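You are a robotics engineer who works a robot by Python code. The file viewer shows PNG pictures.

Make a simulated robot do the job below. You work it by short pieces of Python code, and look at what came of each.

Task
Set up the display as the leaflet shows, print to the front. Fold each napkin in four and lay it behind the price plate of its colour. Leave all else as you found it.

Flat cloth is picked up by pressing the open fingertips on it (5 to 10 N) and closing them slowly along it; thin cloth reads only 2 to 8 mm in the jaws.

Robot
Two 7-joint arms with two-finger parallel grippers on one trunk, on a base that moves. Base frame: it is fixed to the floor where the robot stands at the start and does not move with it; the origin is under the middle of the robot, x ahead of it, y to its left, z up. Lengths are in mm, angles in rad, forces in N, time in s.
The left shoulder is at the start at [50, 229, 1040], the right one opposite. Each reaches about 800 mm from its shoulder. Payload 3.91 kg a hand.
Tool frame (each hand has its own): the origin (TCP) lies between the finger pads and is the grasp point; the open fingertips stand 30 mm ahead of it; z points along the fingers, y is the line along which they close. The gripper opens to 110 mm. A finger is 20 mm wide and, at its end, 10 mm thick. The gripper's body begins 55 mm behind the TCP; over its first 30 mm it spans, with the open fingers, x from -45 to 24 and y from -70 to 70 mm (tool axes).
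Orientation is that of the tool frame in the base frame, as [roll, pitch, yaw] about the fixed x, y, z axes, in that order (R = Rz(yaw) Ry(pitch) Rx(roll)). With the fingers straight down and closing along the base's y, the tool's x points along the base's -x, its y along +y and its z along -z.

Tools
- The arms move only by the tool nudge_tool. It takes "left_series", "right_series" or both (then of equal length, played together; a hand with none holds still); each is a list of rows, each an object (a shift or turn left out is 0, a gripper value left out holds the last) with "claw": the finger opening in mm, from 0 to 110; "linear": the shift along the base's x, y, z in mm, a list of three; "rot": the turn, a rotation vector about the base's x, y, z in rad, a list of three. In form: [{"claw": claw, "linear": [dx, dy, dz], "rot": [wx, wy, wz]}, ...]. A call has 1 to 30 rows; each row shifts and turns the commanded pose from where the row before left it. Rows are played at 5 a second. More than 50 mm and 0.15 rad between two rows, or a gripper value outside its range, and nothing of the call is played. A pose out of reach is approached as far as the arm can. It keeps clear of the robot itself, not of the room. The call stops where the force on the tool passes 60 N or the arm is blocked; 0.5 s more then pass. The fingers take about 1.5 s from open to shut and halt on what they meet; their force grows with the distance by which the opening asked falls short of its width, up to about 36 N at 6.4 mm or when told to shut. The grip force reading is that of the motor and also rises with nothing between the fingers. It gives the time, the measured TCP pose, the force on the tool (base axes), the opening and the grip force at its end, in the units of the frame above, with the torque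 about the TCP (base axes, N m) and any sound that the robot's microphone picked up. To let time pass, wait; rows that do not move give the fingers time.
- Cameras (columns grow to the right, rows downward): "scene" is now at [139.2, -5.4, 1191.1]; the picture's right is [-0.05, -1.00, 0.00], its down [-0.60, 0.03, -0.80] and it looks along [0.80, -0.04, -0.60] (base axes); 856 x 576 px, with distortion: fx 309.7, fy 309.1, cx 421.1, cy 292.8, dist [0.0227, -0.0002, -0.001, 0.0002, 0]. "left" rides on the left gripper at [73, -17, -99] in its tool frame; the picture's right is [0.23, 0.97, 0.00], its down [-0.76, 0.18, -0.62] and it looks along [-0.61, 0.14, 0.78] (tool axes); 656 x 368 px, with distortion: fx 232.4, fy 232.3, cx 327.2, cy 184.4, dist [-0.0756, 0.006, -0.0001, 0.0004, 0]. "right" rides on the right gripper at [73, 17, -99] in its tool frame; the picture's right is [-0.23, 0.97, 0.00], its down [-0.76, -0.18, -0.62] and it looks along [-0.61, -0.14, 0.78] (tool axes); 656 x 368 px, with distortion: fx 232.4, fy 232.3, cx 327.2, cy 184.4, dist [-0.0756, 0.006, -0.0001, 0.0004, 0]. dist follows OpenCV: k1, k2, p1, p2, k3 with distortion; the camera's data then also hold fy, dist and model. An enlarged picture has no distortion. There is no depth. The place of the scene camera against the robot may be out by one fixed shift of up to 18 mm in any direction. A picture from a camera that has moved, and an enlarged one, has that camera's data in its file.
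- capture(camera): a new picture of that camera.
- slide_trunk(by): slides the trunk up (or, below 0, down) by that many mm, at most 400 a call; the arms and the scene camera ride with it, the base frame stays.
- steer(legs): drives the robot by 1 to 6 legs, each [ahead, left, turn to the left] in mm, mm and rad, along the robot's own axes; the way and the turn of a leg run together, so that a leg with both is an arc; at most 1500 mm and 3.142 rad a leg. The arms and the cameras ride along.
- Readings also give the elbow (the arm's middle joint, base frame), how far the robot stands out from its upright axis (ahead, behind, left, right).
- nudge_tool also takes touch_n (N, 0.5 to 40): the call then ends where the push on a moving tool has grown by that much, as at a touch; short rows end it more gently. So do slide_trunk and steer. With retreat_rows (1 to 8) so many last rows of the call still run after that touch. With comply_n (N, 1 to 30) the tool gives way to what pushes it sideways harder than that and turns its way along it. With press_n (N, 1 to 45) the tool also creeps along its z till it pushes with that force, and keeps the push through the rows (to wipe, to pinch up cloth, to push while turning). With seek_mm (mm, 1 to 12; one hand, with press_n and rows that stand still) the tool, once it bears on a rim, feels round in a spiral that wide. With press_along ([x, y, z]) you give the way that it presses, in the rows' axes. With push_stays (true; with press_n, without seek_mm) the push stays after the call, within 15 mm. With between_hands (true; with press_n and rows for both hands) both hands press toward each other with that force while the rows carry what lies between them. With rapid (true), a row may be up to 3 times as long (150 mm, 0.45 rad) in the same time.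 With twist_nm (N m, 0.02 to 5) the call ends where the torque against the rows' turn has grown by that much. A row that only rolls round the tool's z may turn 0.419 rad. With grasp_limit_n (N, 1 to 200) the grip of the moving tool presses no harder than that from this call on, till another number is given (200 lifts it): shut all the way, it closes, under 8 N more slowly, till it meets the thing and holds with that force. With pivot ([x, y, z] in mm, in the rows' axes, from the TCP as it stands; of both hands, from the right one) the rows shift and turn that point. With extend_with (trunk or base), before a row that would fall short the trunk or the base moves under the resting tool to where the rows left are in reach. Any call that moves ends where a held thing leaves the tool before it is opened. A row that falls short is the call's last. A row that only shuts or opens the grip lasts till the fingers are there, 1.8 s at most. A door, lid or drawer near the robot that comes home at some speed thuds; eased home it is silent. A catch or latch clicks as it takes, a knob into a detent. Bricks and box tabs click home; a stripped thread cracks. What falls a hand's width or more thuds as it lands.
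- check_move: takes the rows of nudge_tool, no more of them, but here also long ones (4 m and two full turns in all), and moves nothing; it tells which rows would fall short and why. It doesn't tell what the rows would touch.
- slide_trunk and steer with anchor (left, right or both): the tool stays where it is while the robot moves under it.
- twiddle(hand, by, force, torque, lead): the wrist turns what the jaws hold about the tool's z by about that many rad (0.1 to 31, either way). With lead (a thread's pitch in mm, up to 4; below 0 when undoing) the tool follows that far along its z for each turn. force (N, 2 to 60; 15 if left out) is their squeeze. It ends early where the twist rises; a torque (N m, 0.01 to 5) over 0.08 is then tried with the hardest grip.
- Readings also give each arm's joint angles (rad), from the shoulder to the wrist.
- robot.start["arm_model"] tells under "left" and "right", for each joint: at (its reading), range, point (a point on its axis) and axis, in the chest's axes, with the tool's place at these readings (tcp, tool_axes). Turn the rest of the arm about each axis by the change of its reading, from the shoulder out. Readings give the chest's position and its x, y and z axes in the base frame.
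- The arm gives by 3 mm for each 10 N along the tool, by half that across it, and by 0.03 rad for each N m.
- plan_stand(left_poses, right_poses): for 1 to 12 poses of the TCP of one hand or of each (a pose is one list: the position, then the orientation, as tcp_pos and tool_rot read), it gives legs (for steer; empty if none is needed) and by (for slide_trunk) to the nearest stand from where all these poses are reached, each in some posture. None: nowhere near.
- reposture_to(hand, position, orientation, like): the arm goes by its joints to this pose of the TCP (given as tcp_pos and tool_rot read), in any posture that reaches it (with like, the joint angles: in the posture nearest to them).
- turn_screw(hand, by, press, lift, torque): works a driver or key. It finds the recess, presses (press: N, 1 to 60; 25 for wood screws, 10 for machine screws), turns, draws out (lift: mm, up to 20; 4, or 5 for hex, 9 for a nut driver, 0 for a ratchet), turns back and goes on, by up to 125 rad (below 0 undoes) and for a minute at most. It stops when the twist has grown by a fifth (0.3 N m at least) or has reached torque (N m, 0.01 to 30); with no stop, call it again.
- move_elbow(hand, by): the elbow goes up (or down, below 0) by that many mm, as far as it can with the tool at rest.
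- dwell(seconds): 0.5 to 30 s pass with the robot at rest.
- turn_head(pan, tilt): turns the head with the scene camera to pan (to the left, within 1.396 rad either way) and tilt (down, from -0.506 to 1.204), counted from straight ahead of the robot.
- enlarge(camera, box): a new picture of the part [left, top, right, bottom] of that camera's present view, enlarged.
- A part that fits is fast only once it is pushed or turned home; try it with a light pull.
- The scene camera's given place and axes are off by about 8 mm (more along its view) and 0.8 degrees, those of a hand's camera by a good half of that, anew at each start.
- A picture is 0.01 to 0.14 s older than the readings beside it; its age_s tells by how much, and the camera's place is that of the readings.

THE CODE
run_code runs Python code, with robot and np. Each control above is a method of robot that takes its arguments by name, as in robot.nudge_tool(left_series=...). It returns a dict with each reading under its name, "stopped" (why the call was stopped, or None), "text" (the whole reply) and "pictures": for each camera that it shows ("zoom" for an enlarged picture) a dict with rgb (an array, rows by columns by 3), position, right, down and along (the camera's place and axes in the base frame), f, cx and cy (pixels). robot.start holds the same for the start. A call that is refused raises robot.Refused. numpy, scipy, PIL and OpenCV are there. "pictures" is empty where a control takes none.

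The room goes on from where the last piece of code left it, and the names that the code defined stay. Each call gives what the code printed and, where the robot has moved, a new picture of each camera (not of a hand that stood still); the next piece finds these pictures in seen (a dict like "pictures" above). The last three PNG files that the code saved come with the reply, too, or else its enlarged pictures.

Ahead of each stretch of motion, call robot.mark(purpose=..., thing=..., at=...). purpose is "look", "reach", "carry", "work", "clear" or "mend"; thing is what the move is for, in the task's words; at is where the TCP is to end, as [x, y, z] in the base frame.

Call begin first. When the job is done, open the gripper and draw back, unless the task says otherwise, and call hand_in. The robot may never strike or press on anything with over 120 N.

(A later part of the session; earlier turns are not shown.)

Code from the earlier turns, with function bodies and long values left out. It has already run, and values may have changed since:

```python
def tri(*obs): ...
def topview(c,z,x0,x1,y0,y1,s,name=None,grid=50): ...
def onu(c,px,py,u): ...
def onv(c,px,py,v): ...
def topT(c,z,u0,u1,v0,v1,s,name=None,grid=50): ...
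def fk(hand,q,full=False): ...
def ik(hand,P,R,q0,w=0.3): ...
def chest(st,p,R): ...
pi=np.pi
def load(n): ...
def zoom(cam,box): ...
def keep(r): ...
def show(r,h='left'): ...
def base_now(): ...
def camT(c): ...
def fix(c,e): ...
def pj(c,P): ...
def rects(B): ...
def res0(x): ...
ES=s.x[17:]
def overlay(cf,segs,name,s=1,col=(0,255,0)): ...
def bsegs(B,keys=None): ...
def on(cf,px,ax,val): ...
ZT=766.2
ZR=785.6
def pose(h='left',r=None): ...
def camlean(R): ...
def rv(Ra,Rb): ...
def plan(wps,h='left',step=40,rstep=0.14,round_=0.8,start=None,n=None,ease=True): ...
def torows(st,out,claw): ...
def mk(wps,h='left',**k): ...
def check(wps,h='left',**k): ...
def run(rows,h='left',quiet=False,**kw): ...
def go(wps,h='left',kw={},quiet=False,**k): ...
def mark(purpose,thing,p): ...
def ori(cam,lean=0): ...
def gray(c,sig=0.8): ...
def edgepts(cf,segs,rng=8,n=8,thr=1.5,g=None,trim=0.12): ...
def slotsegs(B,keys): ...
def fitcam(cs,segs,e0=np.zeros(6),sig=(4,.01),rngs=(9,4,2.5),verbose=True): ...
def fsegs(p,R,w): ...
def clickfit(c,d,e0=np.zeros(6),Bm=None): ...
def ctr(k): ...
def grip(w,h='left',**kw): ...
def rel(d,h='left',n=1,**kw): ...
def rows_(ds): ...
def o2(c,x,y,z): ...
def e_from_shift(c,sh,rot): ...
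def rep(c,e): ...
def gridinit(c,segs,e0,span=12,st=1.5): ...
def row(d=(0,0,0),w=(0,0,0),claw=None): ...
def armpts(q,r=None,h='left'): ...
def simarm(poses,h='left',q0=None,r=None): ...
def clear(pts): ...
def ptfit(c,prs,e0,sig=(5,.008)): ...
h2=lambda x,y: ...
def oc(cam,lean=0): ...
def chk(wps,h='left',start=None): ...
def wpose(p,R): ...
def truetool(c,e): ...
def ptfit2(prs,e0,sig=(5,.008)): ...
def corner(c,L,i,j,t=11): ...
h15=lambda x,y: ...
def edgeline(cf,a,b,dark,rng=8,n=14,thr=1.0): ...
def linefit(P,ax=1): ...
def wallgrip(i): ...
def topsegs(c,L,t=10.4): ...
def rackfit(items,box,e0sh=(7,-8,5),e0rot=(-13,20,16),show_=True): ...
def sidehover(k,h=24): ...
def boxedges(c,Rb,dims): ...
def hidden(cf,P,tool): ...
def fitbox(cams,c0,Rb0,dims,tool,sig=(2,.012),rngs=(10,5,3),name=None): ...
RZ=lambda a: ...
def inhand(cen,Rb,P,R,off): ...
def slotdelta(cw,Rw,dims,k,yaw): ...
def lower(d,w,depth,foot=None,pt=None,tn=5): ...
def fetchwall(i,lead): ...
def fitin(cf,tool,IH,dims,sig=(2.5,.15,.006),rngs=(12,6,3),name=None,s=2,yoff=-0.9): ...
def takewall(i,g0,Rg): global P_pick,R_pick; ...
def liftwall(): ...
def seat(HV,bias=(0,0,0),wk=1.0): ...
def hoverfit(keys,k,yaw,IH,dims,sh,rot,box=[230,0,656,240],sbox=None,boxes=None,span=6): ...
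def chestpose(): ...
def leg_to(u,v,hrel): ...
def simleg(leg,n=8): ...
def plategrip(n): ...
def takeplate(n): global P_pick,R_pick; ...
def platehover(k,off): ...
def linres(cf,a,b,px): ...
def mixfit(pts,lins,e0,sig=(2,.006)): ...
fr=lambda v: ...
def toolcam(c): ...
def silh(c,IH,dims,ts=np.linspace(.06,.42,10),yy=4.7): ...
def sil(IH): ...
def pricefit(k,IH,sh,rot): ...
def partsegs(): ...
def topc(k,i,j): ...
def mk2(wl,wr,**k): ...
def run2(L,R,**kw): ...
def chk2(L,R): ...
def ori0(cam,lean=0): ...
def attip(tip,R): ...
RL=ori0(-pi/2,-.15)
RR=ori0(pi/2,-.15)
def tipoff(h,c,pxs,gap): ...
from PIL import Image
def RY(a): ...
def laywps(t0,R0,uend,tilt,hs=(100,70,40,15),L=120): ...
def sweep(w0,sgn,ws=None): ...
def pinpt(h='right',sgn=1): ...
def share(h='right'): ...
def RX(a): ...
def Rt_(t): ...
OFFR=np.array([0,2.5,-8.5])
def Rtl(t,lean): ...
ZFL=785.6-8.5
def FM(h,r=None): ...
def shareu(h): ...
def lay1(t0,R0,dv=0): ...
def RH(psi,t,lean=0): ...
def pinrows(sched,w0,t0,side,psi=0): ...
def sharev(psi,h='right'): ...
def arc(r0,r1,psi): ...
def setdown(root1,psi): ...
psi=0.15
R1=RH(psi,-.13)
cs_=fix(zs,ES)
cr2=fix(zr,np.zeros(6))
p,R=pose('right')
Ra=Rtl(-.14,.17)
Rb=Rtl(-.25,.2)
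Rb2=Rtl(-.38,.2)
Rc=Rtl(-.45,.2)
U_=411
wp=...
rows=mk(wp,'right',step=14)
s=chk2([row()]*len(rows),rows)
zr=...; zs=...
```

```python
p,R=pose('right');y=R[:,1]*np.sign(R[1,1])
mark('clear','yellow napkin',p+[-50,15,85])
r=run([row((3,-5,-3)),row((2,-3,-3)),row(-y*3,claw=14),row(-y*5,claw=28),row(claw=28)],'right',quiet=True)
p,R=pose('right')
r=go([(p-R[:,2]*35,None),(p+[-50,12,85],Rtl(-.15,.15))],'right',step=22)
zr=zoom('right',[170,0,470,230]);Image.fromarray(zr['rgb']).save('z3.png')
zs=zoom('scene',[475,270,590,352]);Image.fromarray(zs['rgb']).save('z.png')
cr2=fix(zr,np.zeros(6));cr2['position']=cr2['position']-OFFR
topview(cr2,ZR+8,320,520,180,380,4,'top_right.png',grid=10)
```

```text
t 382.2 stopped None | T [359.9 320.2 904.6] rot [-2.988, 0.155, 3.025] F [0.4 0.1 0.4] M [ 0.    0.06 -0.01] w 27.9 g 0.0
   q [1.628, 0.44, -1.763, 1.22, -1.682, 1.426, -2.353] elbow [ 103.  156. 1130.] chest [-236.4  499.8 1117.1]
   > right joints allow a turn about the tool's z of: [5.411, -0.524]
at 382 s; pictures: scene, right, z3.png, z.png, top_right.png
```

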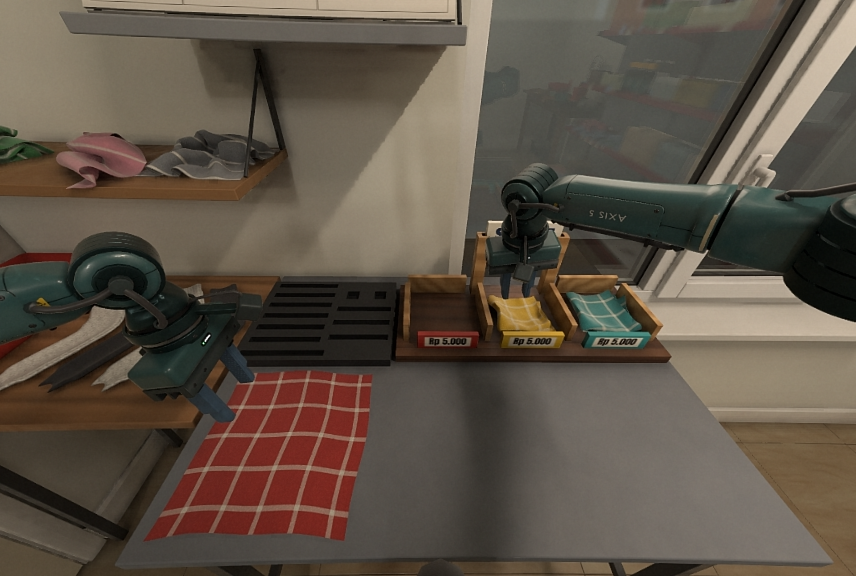

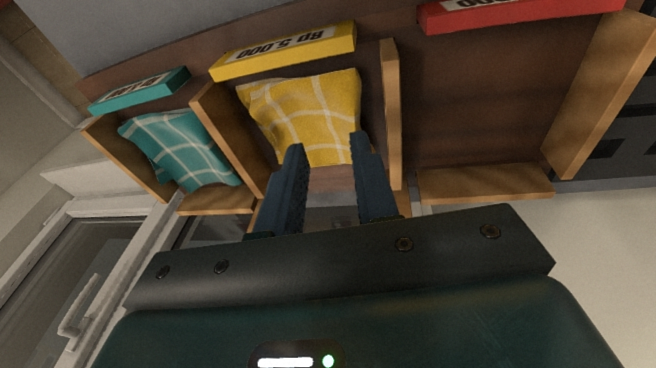

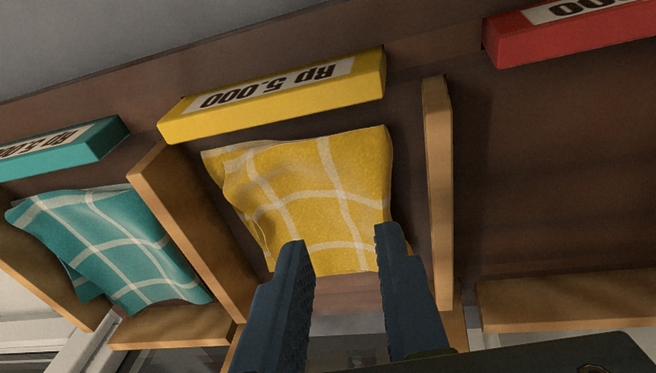

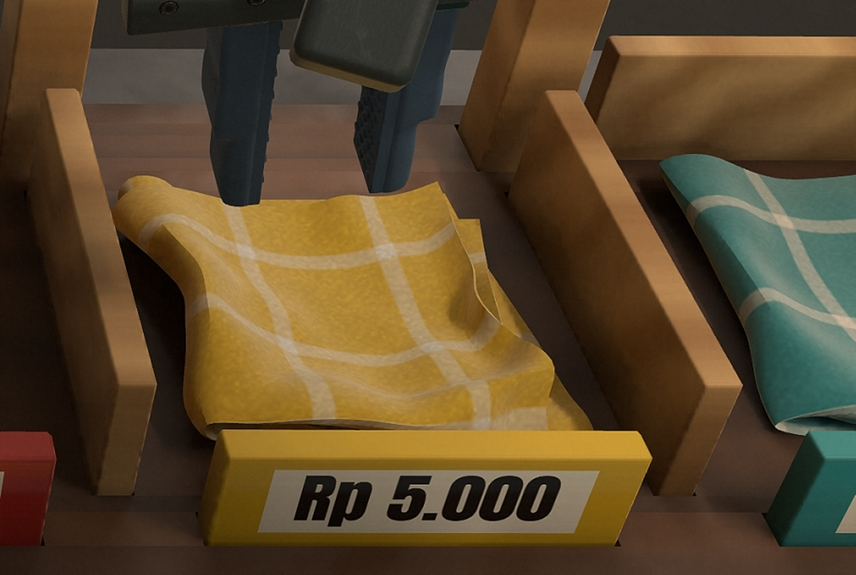

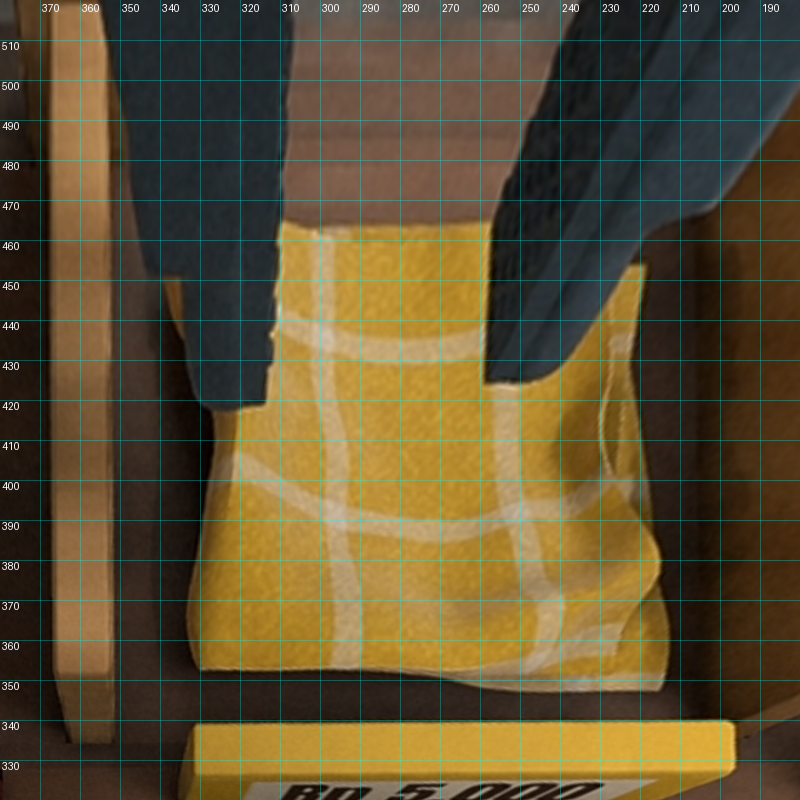

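```python
cs_=fix(zs,ES)
for nm,a,b in [('fold at line2',(203,297),(381,207)),('cross',(290,352),(340,193)),('cross2',(436,351),(280,202)),('cross3',(382,254),(291,250)),('right hump',(552,366),(223,186)),('edge at line2',(499,322),(253,214))]:
    P,e=tri((cs_,*a),(cr2,*b));print(nm,(P-[0,0,ZR]).round(1),e)
for px in [(113,215),(140,176)]: print(px,[(on(cs_,px,0,u)-[0,0,ZR]).round() for u in (455,465)])
```

```text
fold at line2 [391.3 325.6  31.3] [1.7, 1.7]
cross [388.  297.4  12.7] [0.2, 0.2]
cross2 [387.1 254.5  14.3] [1.4, 1.4]
cross3 [410.8 264.1  35. ] [4.1, 4.1]
right hump [360.5 232.6  33.5] [1.6, 1.6]
edge at line2 [385.2 239.3  28. ] [1.6, 1.6]
(113, 215) [array([455., 341.,  11.]), array([465., 338.,   3.])]
(140, 176) [array([455., 335.,  28.]), array([465., 332.,  20.])]
at 382 s; pictures: none, as the robot has not moved
```

```python
Rp_=Rtl(0,.14);P_=np.array([384.,280.,ZFL])
mark('work','yellow napkin, pat it flat',attip(P_+[0,0,3],Rp_))
wp=[(attip(P_+[0,4,62],Rp_),Rp_),(attip(P_+[0,0,40],Rp_),Rp_),(attip(P_+[0,0,7],Rp_),Rp_)]
rows=mk(wp,'right',step=18)
for x in rows: x['claw']=78.
rows=[row(claw=60)]*0+rows
s=chk2([row()]*len(rows),rows);print(len(rows),s)
if s.startswith('every'):
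    r=run(rows[:3],'right',quiet=True);print(r['right_width'],pose('right')[0])
    r=run(rows[3:],'right',quiet=True)
    r=run([row()]*6,'right',press_n=5)
    zs=zoom('scene',[475,270,590,352]);Image.fromarray(zs['rgb']).save('z0.png')
    p,R=pose('right')
    mark('clear','yellow napkin',p+[-60,20,95])
    r=go([(p+[-4,0,45],None),(p+[-60,20,95],None)],'right',step=28)
    zr=zoom('right',[170,0,470,230]);Image.fromarray(zr['rgb']).save('z3.png')
    zs=zoom('scene',[475,270,590,352]);Image.fromarray(zs['rgb']).save('z.png')
```

```text
8 every row is in reach
78.3 [374.17 294.6  879.3 ]
t 386.0 stopped None | T [380.2 279.8 808.7] rot [-3.14, 0.138, 3.005] F [-0.3 -0.3  4.2] M [-0.04  0.09  0.  ] w 78.3 g 0.1
   q [1.424, 0.471, -1.724, 1.004, -1.641, 1.197, -2.578] elbow [  95.  147. 1072.] chest [-236.7  499.8 1117.1]
   > right joints allow a turn about the tool's z of: [5.585, -0.349]
t 387.7 stopped None | T [320.8 300.4 902.4] rot [-3.14, 0.14, 3.005] F [ 0.6 -0.1  0.2] M [0.01 0.08 0.01] w 78.3 g 0.2
   q [1.599, 0.648, -1.696, 1.456, -1.641, 1.37, -2.321] elbow [  73.  100. 1122.] chest [-236.4  499.8 1117. ]
   > right joints allow a turn about the tool's z of: [5.236, -0.524]
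at 388 s; pictures: scene, right, z0.png, z3.png, z.png
```

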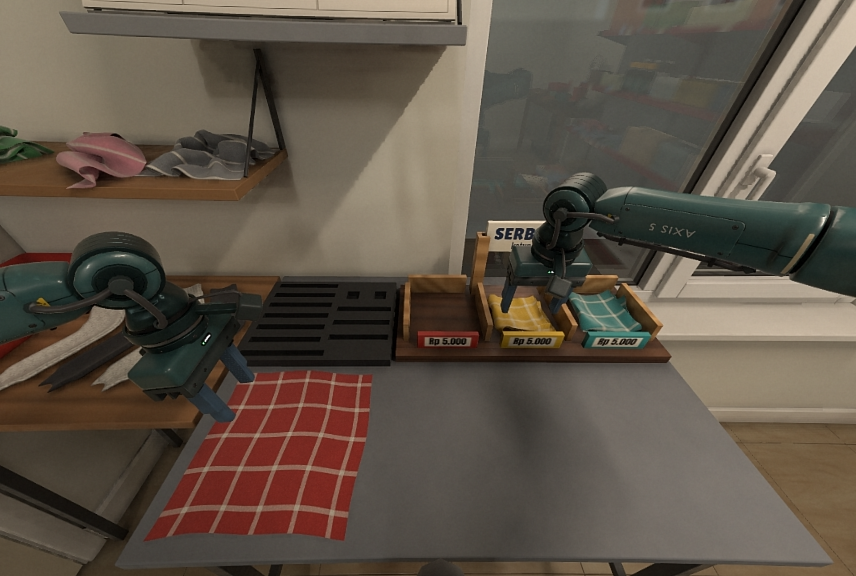

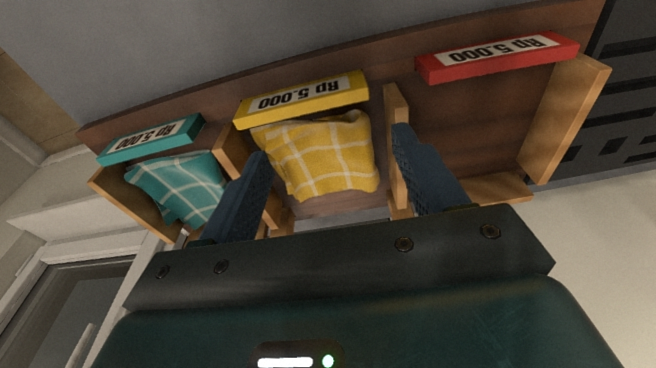

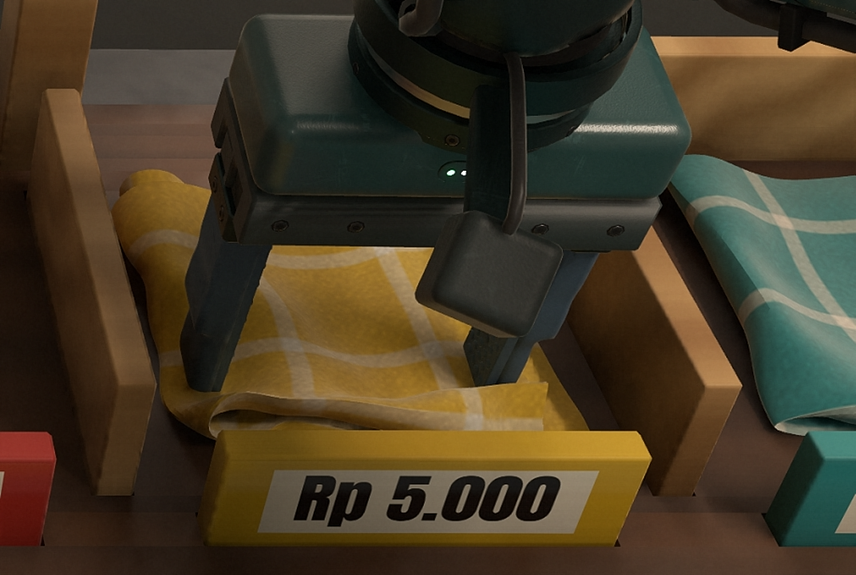

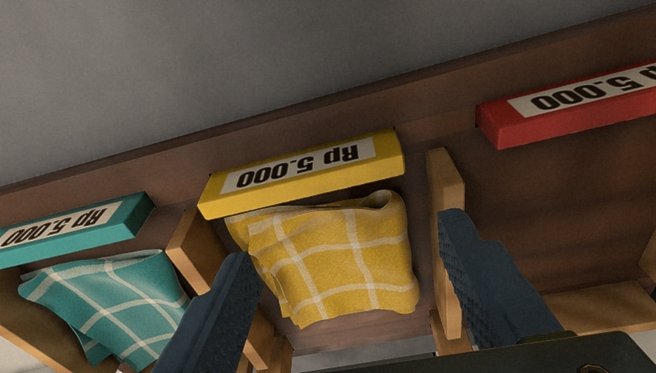

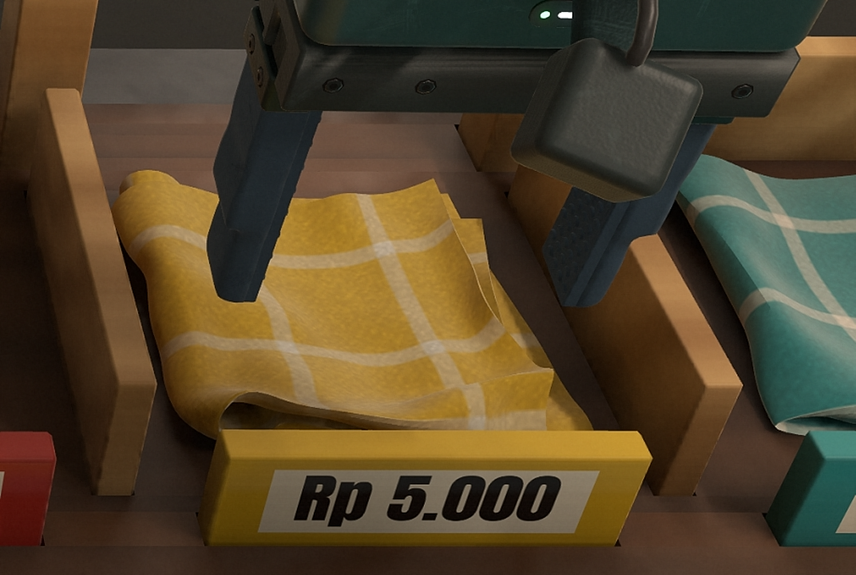

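```python
leg=leg_to(-238,645,0);print(leg);simleg(leg,2)
mark('reach','red napkin',[148,820,804])
r=keep(robot.steer(legs=[leg]));show(r,'left');show(r,'right')
cf=fix(robot.capture(camera='scene')['pictures']['scene'],ES)
overlay(cf,partsegs(),'ov.png',2)
cf=fix(zoom('scene',[240,350,530,560]),ES)
topview(cf,ZT+2,0,320,550,890,3,'top.png',grid=50)
```

```text
[-1.6738701505385585, 145.23034670450173, 0.00022023823803163367]
base [-236.  500.] -0.0 left [150. 765. 890.] right [321. 300. 902.]
base [-237.  572.] -0.0 left [149. 837. 890.] right [320. 373. 902.]
base [-238.  645.] 0.0 left [148. 910. 890.] right [319. 446. 902.]
t 389.4 stopped None | T [149.3 911.3 889.9] rot [-3.141, -0.15, -1.71] F [0.3 0.3 0. ] M [-0.05  0.03  0.  ] w 50.0 g 0.1
   q [1.152, 1.18, -1.218, 2.075, -1.628, 1.499, -0.709] elbow [ -60. 1155. 1068.] chest [-237.4  646.8 1117.2]
t 389.4 stopped None | T [318.7 445.8 901.9] rot [-3.14, 0.138, 3.004] F [ 0.6 -0.   0.4] M [0.01 0.08 0.01] w 78.3 g 0.0
   q [1.597, 0.649, -1.696, 1.457, -1.641, 1.368, -2.321] elbow [  71.  245. 1121.] chest [-237.4  646.8 1117.2]
at 389 s; pictures: scene, right, left, ov.png, top.png
```

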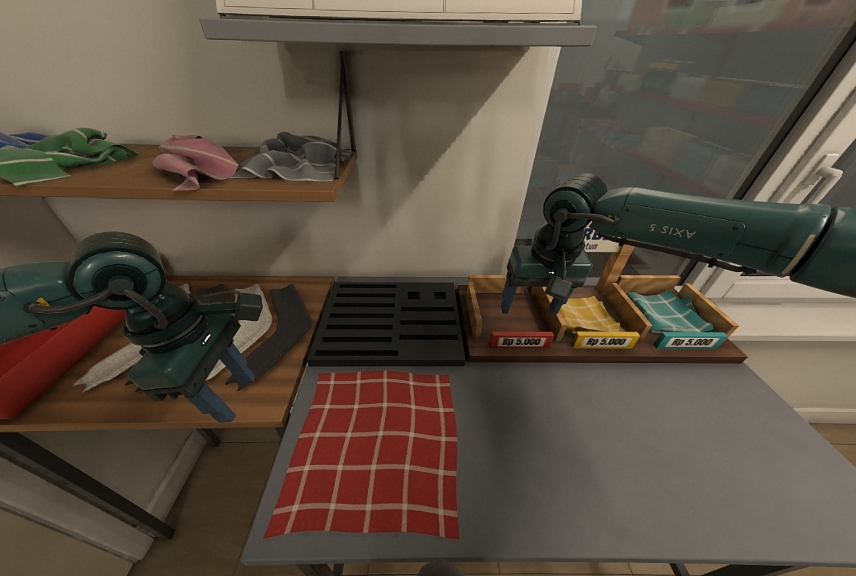

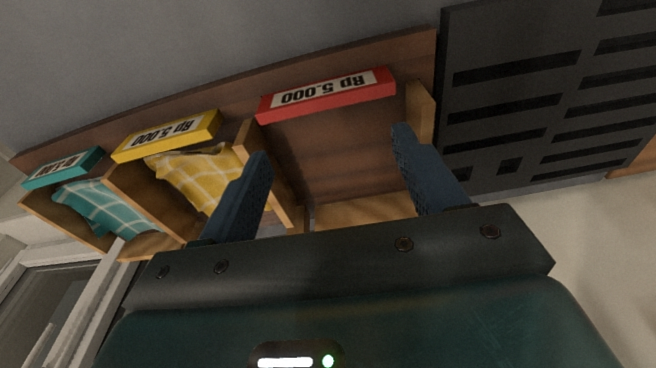

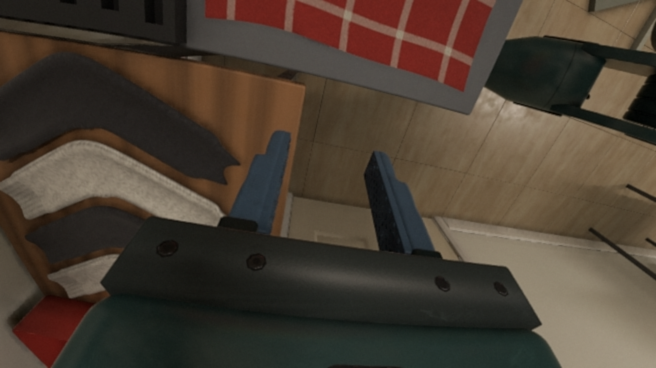

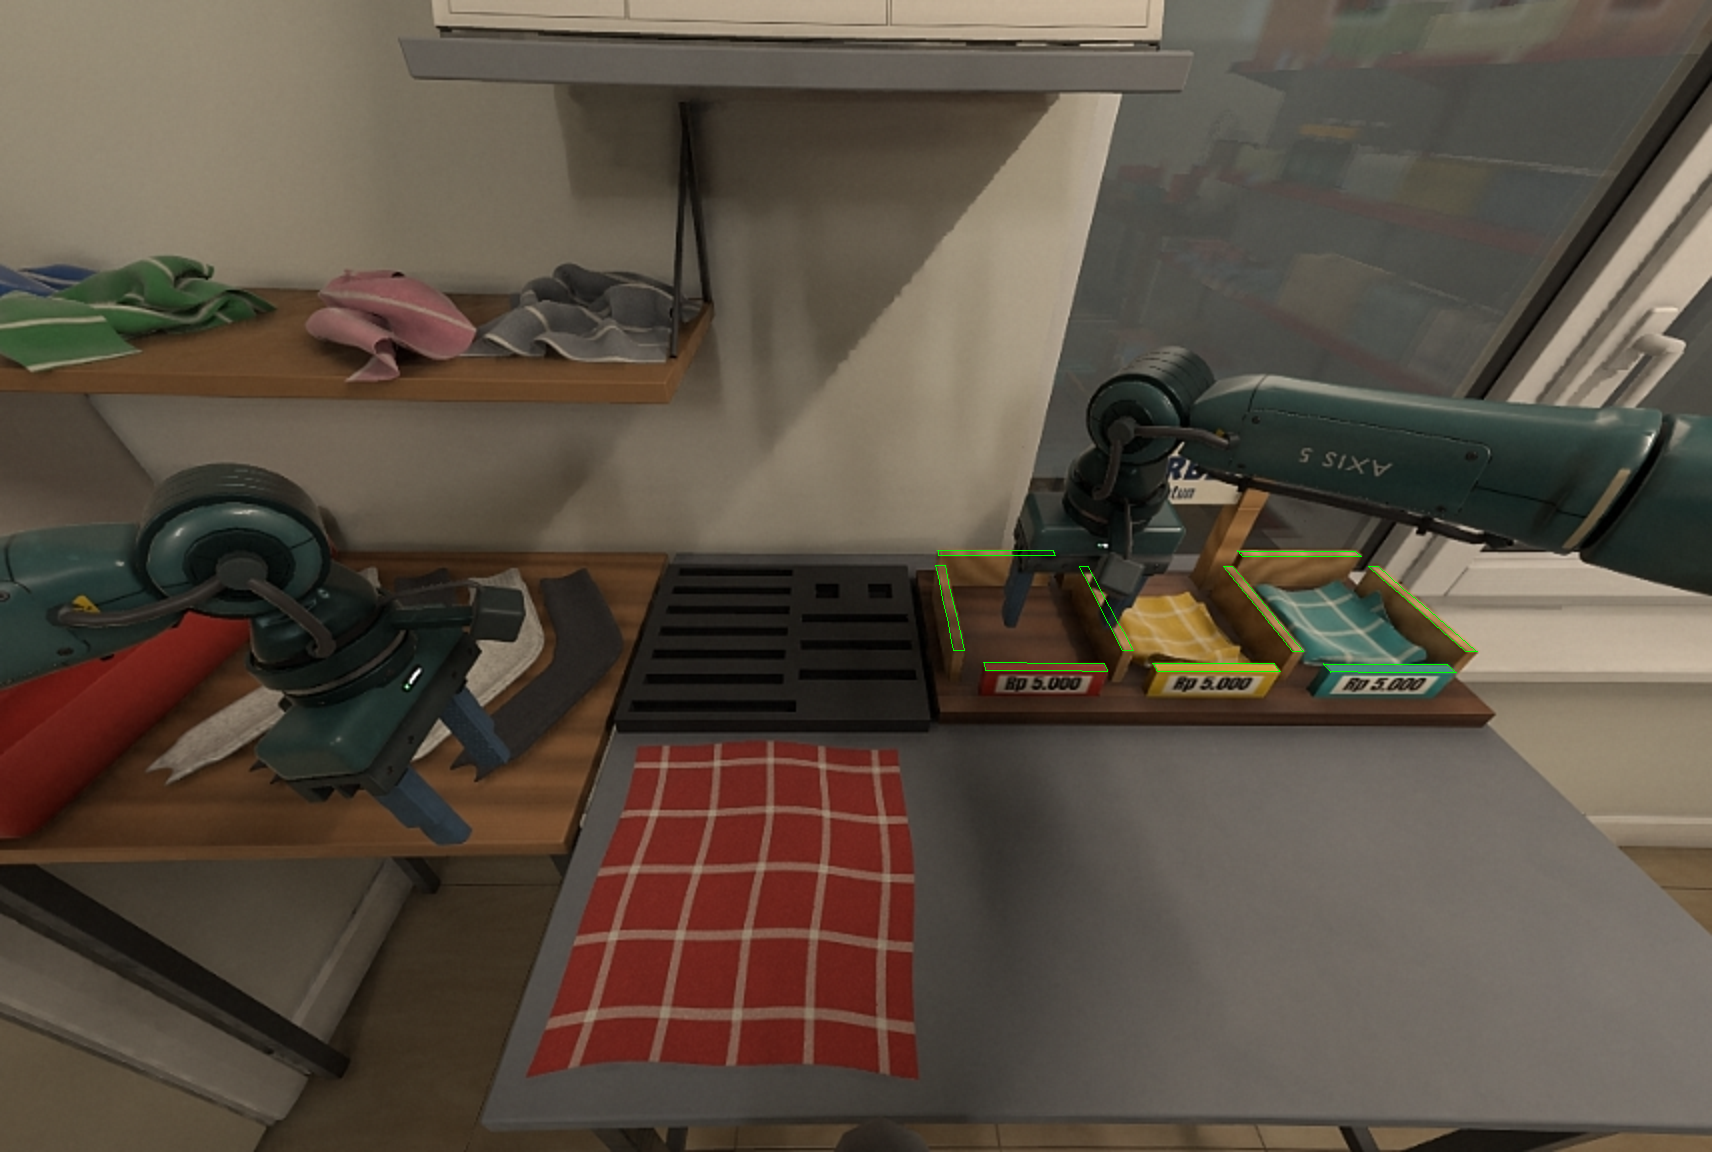

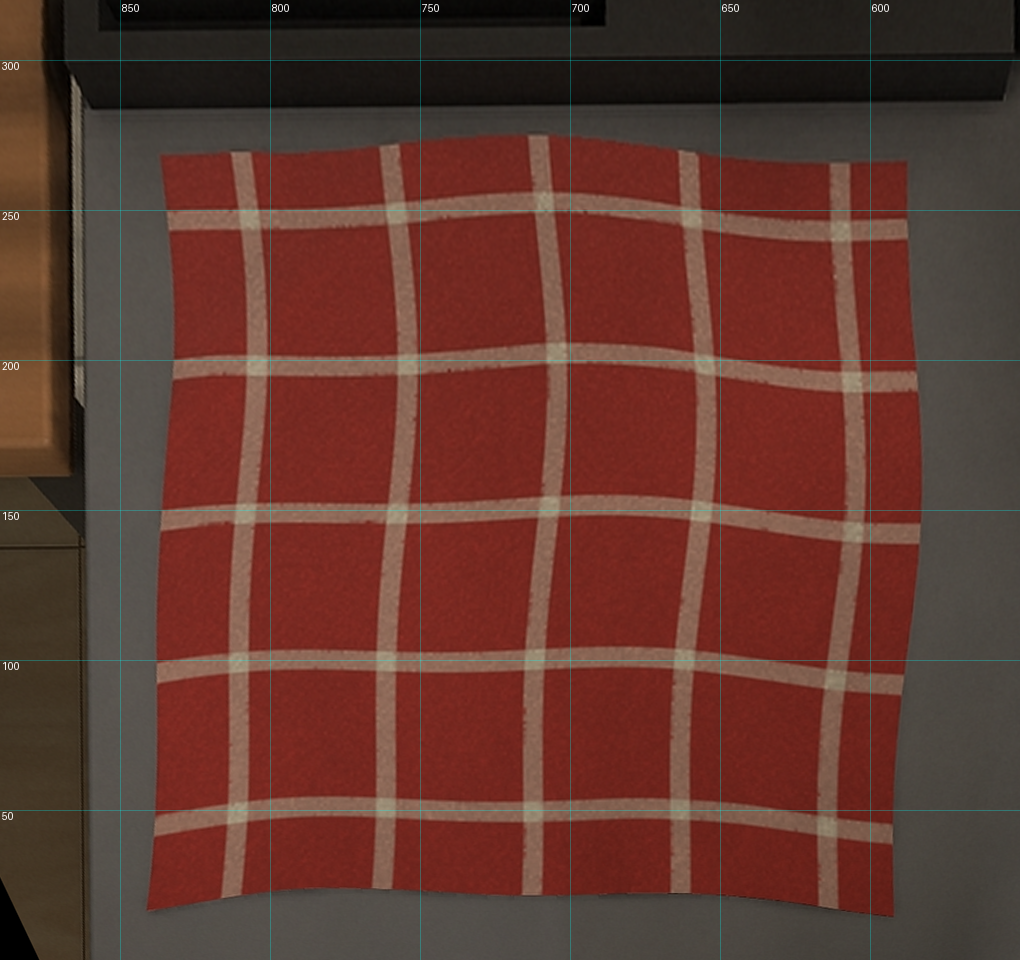

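```python
RLb=RY(-.005)@RL;RRb=RY(.013)@RR
tl=np.array([149.,814.5,760+16]);tr=np.array([141.,612.5,760+16])
wl=[(attip(tl+[0,12,45],RLb),RLb),(attip(tl,RLb),RLb)]
Rm=ori0(pi*.72,0)
wr=[(attip([220,555,760+95],Rm),Rm),(attip(tr+[8,-6,45],RRb),RRb),(attip(tr,RRb),RRb)]
L_,R_=mk2(wl,wr,step=36)
for x in R_: x['claw']=50.
s=chk2(L_,R_);print(len(L_),s)
if s.startswith('every'):
    mark('reach','red napkin',wl[-1][0])
    r=run2(L_,R_)
    for h in ['left','right']:
        c=robot.capture(camera=h)['pictures'][h];globals()['c_'+h]=c
        Image.fromarray(c['rgb']).resize((1312,736),Image.LANCZOS).save(f'h_{h}.png')
```

```text
15 every row is in reach
t 393.3 stopped None | T [148.9 817.4 806. ] rot [-3.14, -0.154, -1.712] F [0.6 0.3 0. ] M [-0.04  0.07 -0.02] w 50.0 g 0.1
   q [1.028, 0.897, -1.337, 2.021, -1.885, 1.4, -0.489] elbow [  -5. 1104. 1012.] chest [-237.6  645.4 1115.8]
   > left joints allow a turn about the tool's z of: [2.443, -3.84]
   > right joints allow a turn about the tool's z of: [3.491, -2.793]
t 393.3 stopped None | T [140.9 606.2 805.4] rot [-3.126, -0.148, 1.431] F [ 0.3 -0.3  0.6] M [0.02 0.02 0.01] w 50.4 g 0.1
   q [1.365, 0.483, -1.738, 1.895, -1.798, 1.237, -0.127] elbow [  89.  289. 1054.] chest [-237.6  645.4 1115.8]
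   > left joints allow a turn about the tool's z of: [2.443, -3.84]
   > right joints allow a turn about the tool's z of: [3.491, -2.793]
at 393 s; pictures: scene, right, left, h_left.png, h_right.png
```

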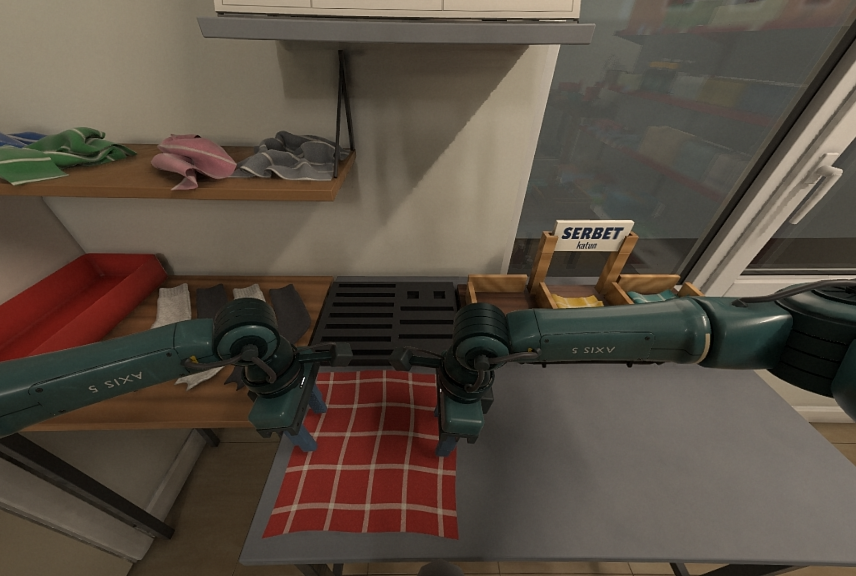

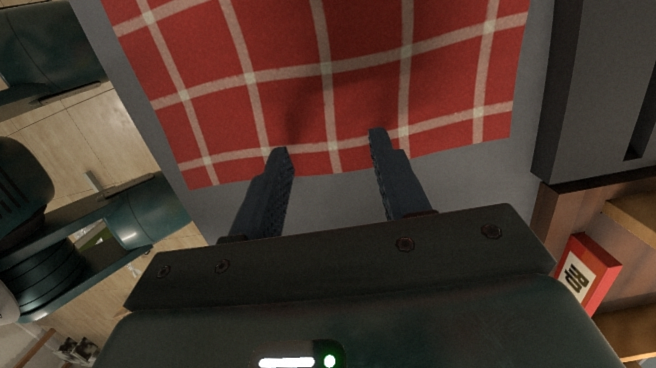

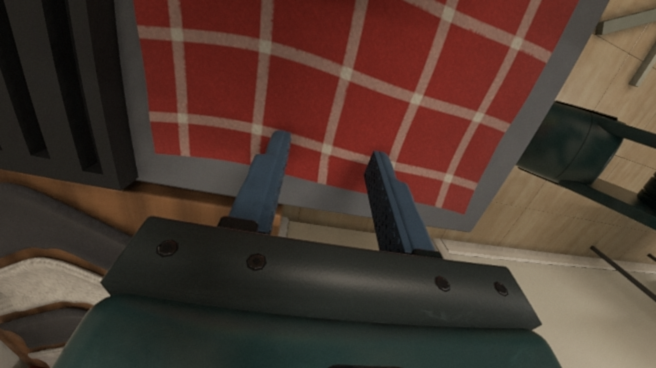

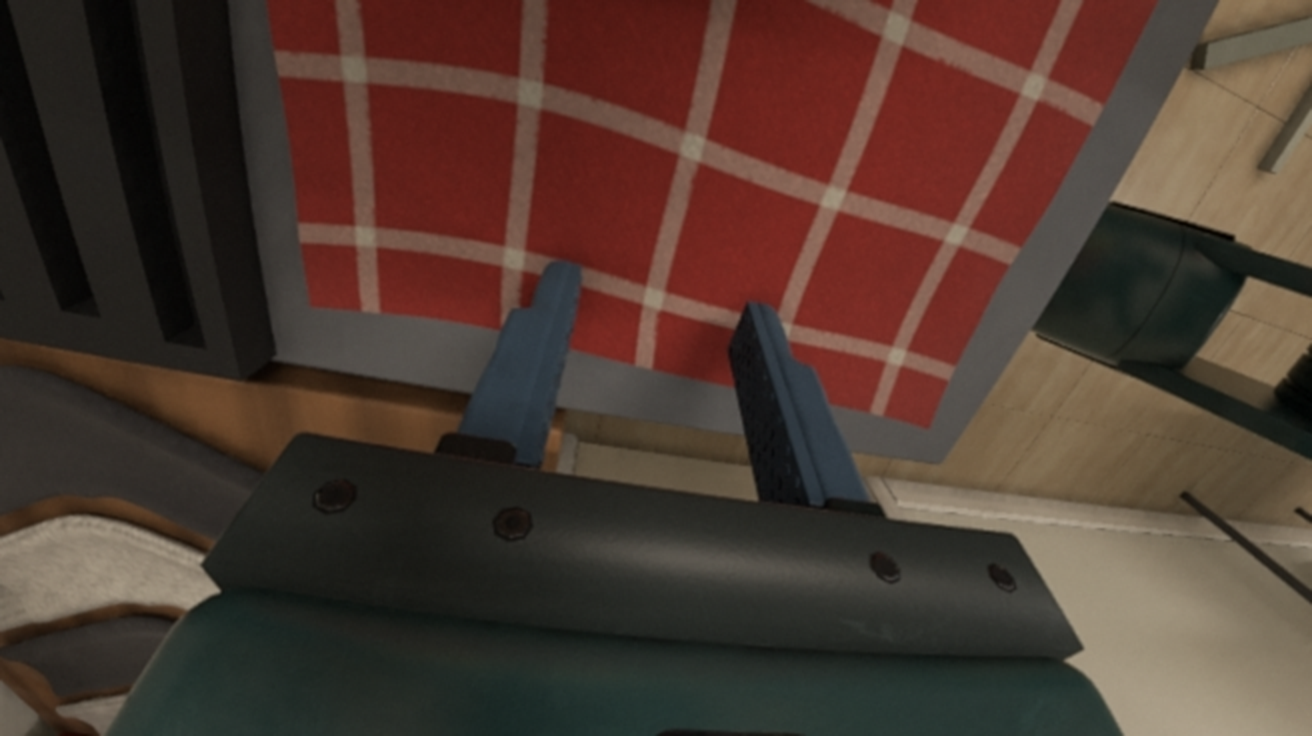

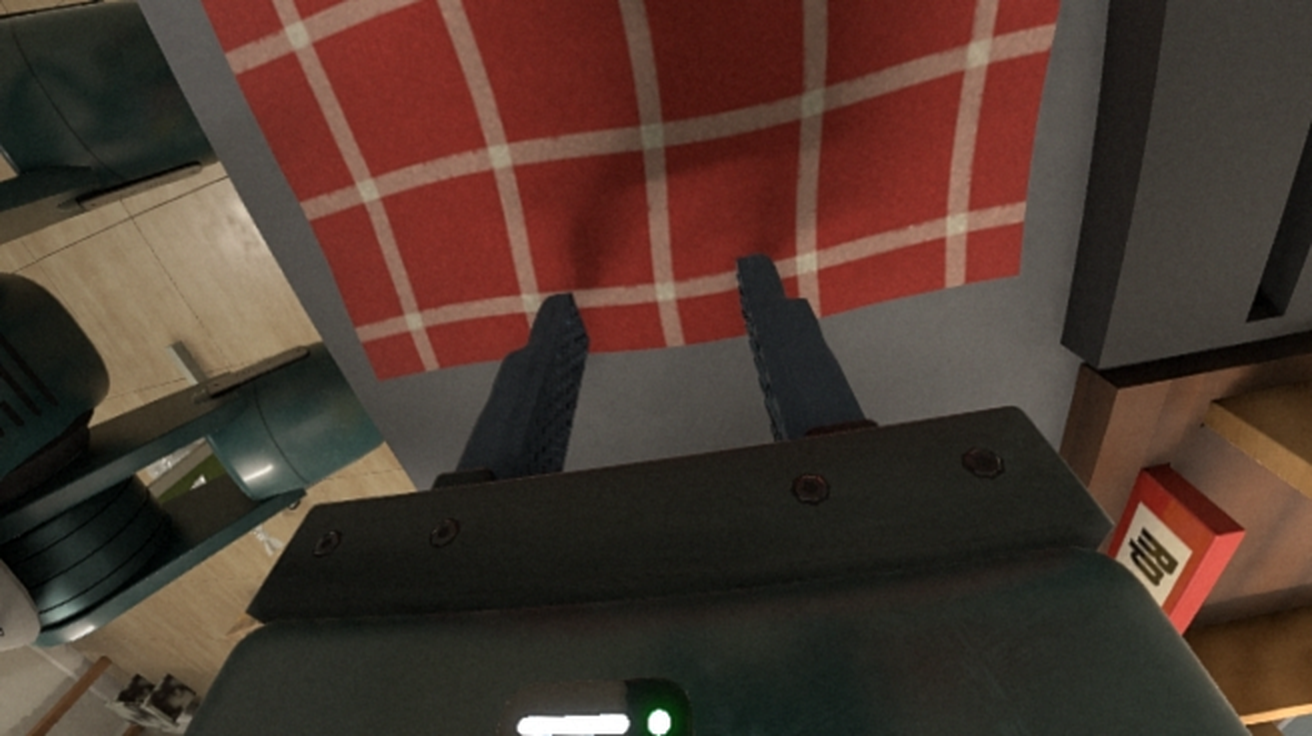

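```python
ol=tipoff('left',c_left,[(653/2,298/2),(645/2,368/2)],15.5);or_=tipoff('right',c_right,[(666/2,291/2),(674/2,346/2)],15)
print(ol,or_)
dl=float(np.clip((ol[0][0]+ol[1][0])/2,-4,4));dr=float(np.clip((or_[0][0]+or_[1][0])/2,-4,4))
r=run2([row((dl,0,-5)),row((0,0,-5))],[row((dr,1,-5)),row((0,0,-4.5))])
B0_={h:FM(h) for h in ['left','right']}
r=run2([row()]*6,[row()]*6,press_n=8)
print(shareu('left'),shareu('right'),pose('left')[1][2,1],pose('right')[1][2,1])
```

```text
[array([0.8, 3.3]), array([-2.5, 31.1])] [array([ 1.9, -2.9]), array([  0.1, -24.7])]
t 394.3 stopped None | T [148.2 817.6 796.6] rot [-3.14, -0.154, -1.712] F [0.4 0.2 0.3] M [-0.02  0.05 -0.01] w 50.0 g 0.0
   q [1.011, 0.894, -1.347, 2.011, -1.904, 1.381, -0.494] elbow [  -7. 1103. 1008.] chest [-237.6  645.4 1115.8]
   > left joints allow a turn about the tool's z of: [2.443, -3.84]
   > right joints allow a turn about the tool's z of: [3.665, -2.793]
t 394.3 stopped None | T [142.9 607.4 796.2] rot [-3.128, -0.148, 1.431] F [ 0.5 -0.3  0.4] M [0.04 0.05 0.01] w 50.4 g 0.1
   q [1.349, 0.475, -1.747, 1.873, -1.812, 1.225, -0.136] elbow [  89.  292. 1049.] chest [-237.6  645.4 1115.8]
   > left joints allow a turn about the tool's z of: [2.443, -3.84]
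   > right joints allow a turn about the tool's z of: [3.665, -2.793]
t 395.7 stopped None | T [148.2 816.7 789.5] rot [-3.133, -0.148, -1.711] F [-0.6  2.4  7.1] M [0.04 0.05 0.  ] w 49.8 g 0.0
   q [0.998, 0.887, -1.354, 2.0, -1.927, 1.37, -0.49] elbow [  -7. 1102. 1005.] chest [-238.6  645.3 1115.8]
   > left joints allow a turn about the tool's z of: [2.618, -3.84]
   > right joints allow a turn about the tool's z of: [3.665, -2.793]
t 395.7 stopped None | T [142.5 609.  788.4] rot [-3.131, -0.148, 1.431] F [-0.7 -2.  10.2] M [-0.06 -0.02 -0.01] w 50.4 g 0.2
   q [1.333, 0.466, -1.756, 1.859, -1.833, 1.213, -0.134] elbow [  89.  294. 1045.] chest [-238.6  645.3 1115.8]
   > left joints allow a turn about the tool's z of: [2.618, -3.84]
   > right joints allow a turn about the tool's z of: [3.665, -2.793]
4.8 10.2 -0.00849861391690078 -0.010476658527796265
at 396 s; pictures: scene, right, left
```

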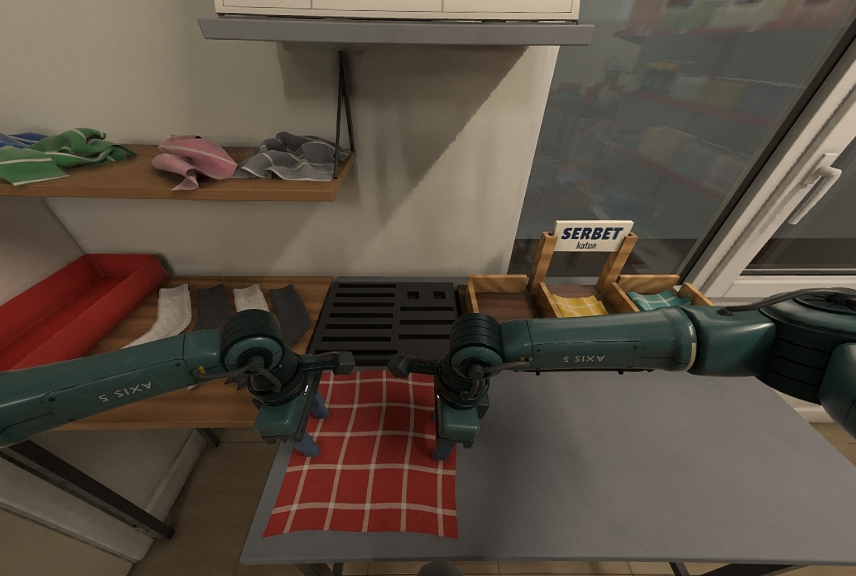

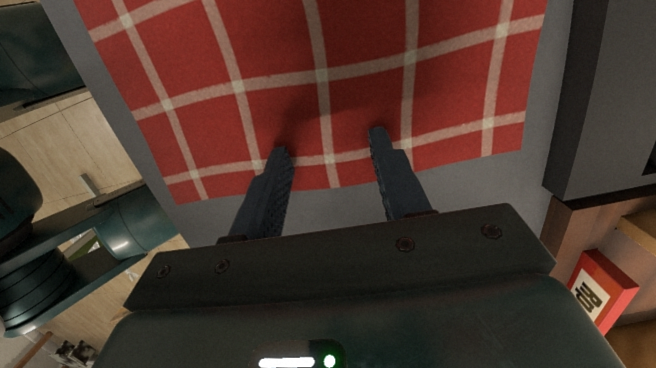

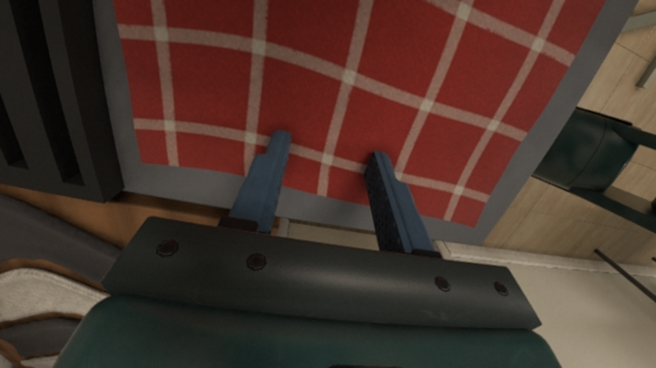

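```python
mark('work','red napkin, first fold',[80,680,802])
ws=[44,38,32,26,20,14,0]
L_=[row(claw=w) for w in ws]+[row()]
r=run2(L_,L_,press_n=7)
zs=zoom('scene',[240,350,530,560]);cf=fix(zs,ES)
topview(cf,ZT+2,0,320,550,890,3,'top.png',grid=50)
```

```text
t 403.5 stopped None | T [150.  815.7 789.6] rot [-3.13, -0.145, -1.705] F [2.7 0.8 7.9] M [ 0.01  0.03 -0.02] w 3.4 g 3.8
   q [0.998, 0.88, -1.353, 1.998, -1.936, 1.374, -0.48] elbow [  -6. 1100. 1004.] chest [-237.8  645.2 1115.6]
   > left joints allow a turn about the tool's z of: [2.618, -3.84]
   > right joints allow a turn about the tool's z of: [3.665, -2.793]
t 403.5 stopped None | T [144.2 609.3 788.5] rot [-3.135, -0.152, 1.43] F [ 3.4 -0.7  7. ] M [-0.06 -0.06  0.02] w 5.2 g 5.0
   q [1.332, 0.468, -1.752, 1.859, -1.836, 1.21, -0.134] elbow [  89.  294. 1045.] chest [-237.8  645.2 1115.6]
   > left joints allow a turn about the tool's z of: [2.618, -3.84]
   > right joints allow a turn about the tool's z of: [3.665, -2.793]
at 404 s; pictures: scene, right, left, top.png
```

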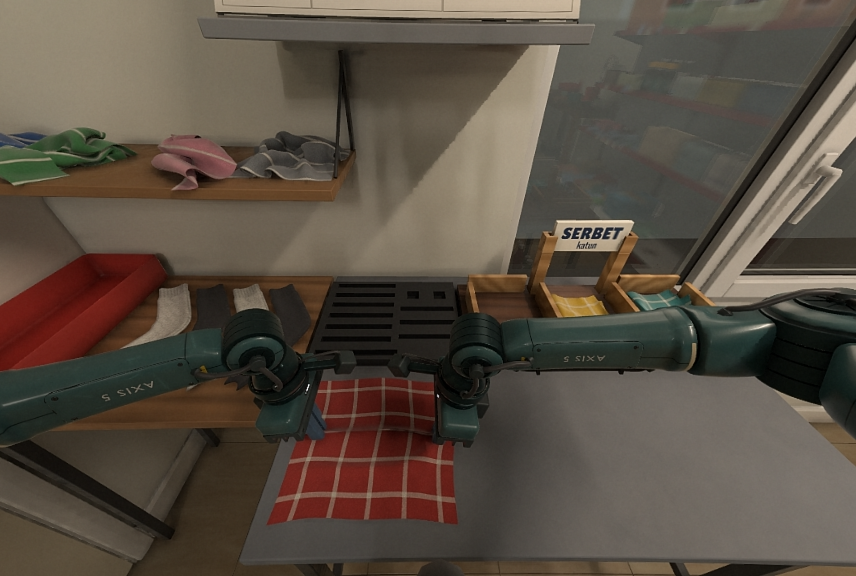

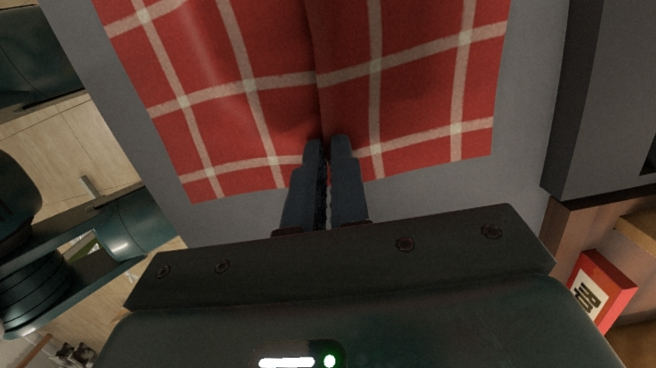

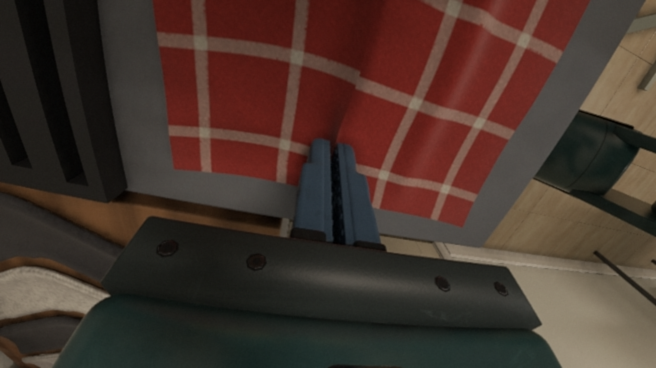

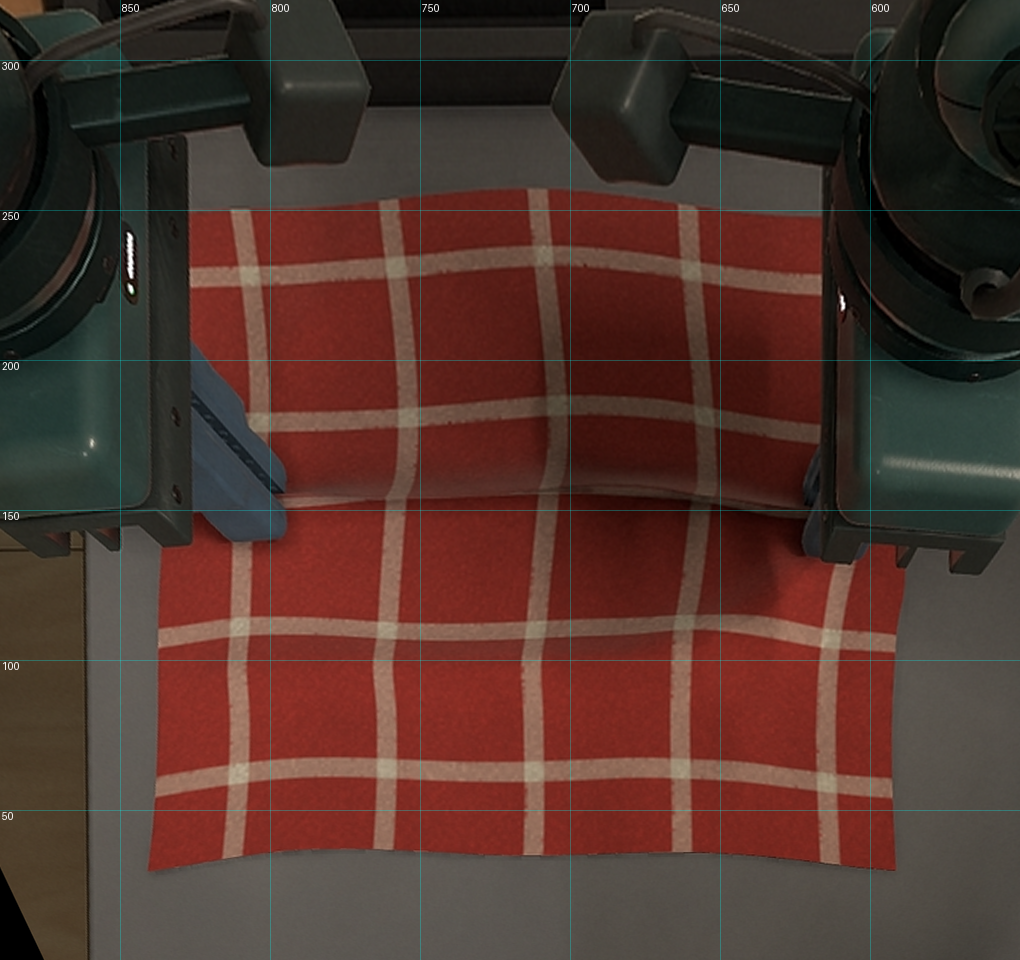

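```python
pl,Rl=pose('left');pr,Rr=pose('right')
tl=pl+Rl[:,2]*30;tr=pr+Rr[:,2]*30;print(tl,tr)
def liftw(t0,R0):
    return [(attip([t0[0]+2,t0[1],760+28],R0),R0),(attip([172,t0[1],760+95],R0),R0),(attip([200,t0[1]-25,760+136],R0),R0),(attip([228,t0[1]-135,760+130],R0),R0)]
wl=liftw(tl,RL);wr=liftw(tr,RR)
L_,R_=mk2(wl,wr,step=20)
for x in L_+R_: x['claw']=0.
s=chk2(L_,R_);print(len(L_),s)
if s.startswith('every'):
    r=run2(L_,R_)
    zs=zoom('scene',[350,310,600,470]);Image.fromarray(zs['rgb']).save('z.png')
```

```text
[150.37 811.39 759.92] [143.99 613.85 758.85]
16 every row is in reach
t 407.8 stopped None | T [225.7 681.2 916.2] rot [3.136, -0.155, -1.707] F [ 0.7  0.7 -0.1] M [-0.1   0.1  -0.02] w 1.9 g 35.9
   q [1.311, 0.398, -1.271, 1.642, -1.738, 1.635, -0.375] elbow [  98.  976. 1047.] chest [-237.4  645.5 1116.4]
   > left joints allow a turn about the tool's z of: [2.618, -3.491]
   > right joints allow a turn about the tool's z of: [3.491, -2.269]
t 407.8 stopped None | T [226.4 475.7 915.9] rot [-3.133, -0.15, 1.436] F [0.2 0.  0.4] M [-0.02  0.05  0.01] w 1.7 g 35.9
   q [1.543, 0.791, -1.574, 1.77, -1.503, 1.435, -0.604] elbow [  44.  210. 1110.] chest [-237.4  645.5 1116.4]
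   > left joints allow a turn about the tool's z of: [2.618, -3.491]
   > right joints allow a turn about the tool's z of: [3.491, -2.269]
at 408 s; pictures: scene, right, left, z.png
```

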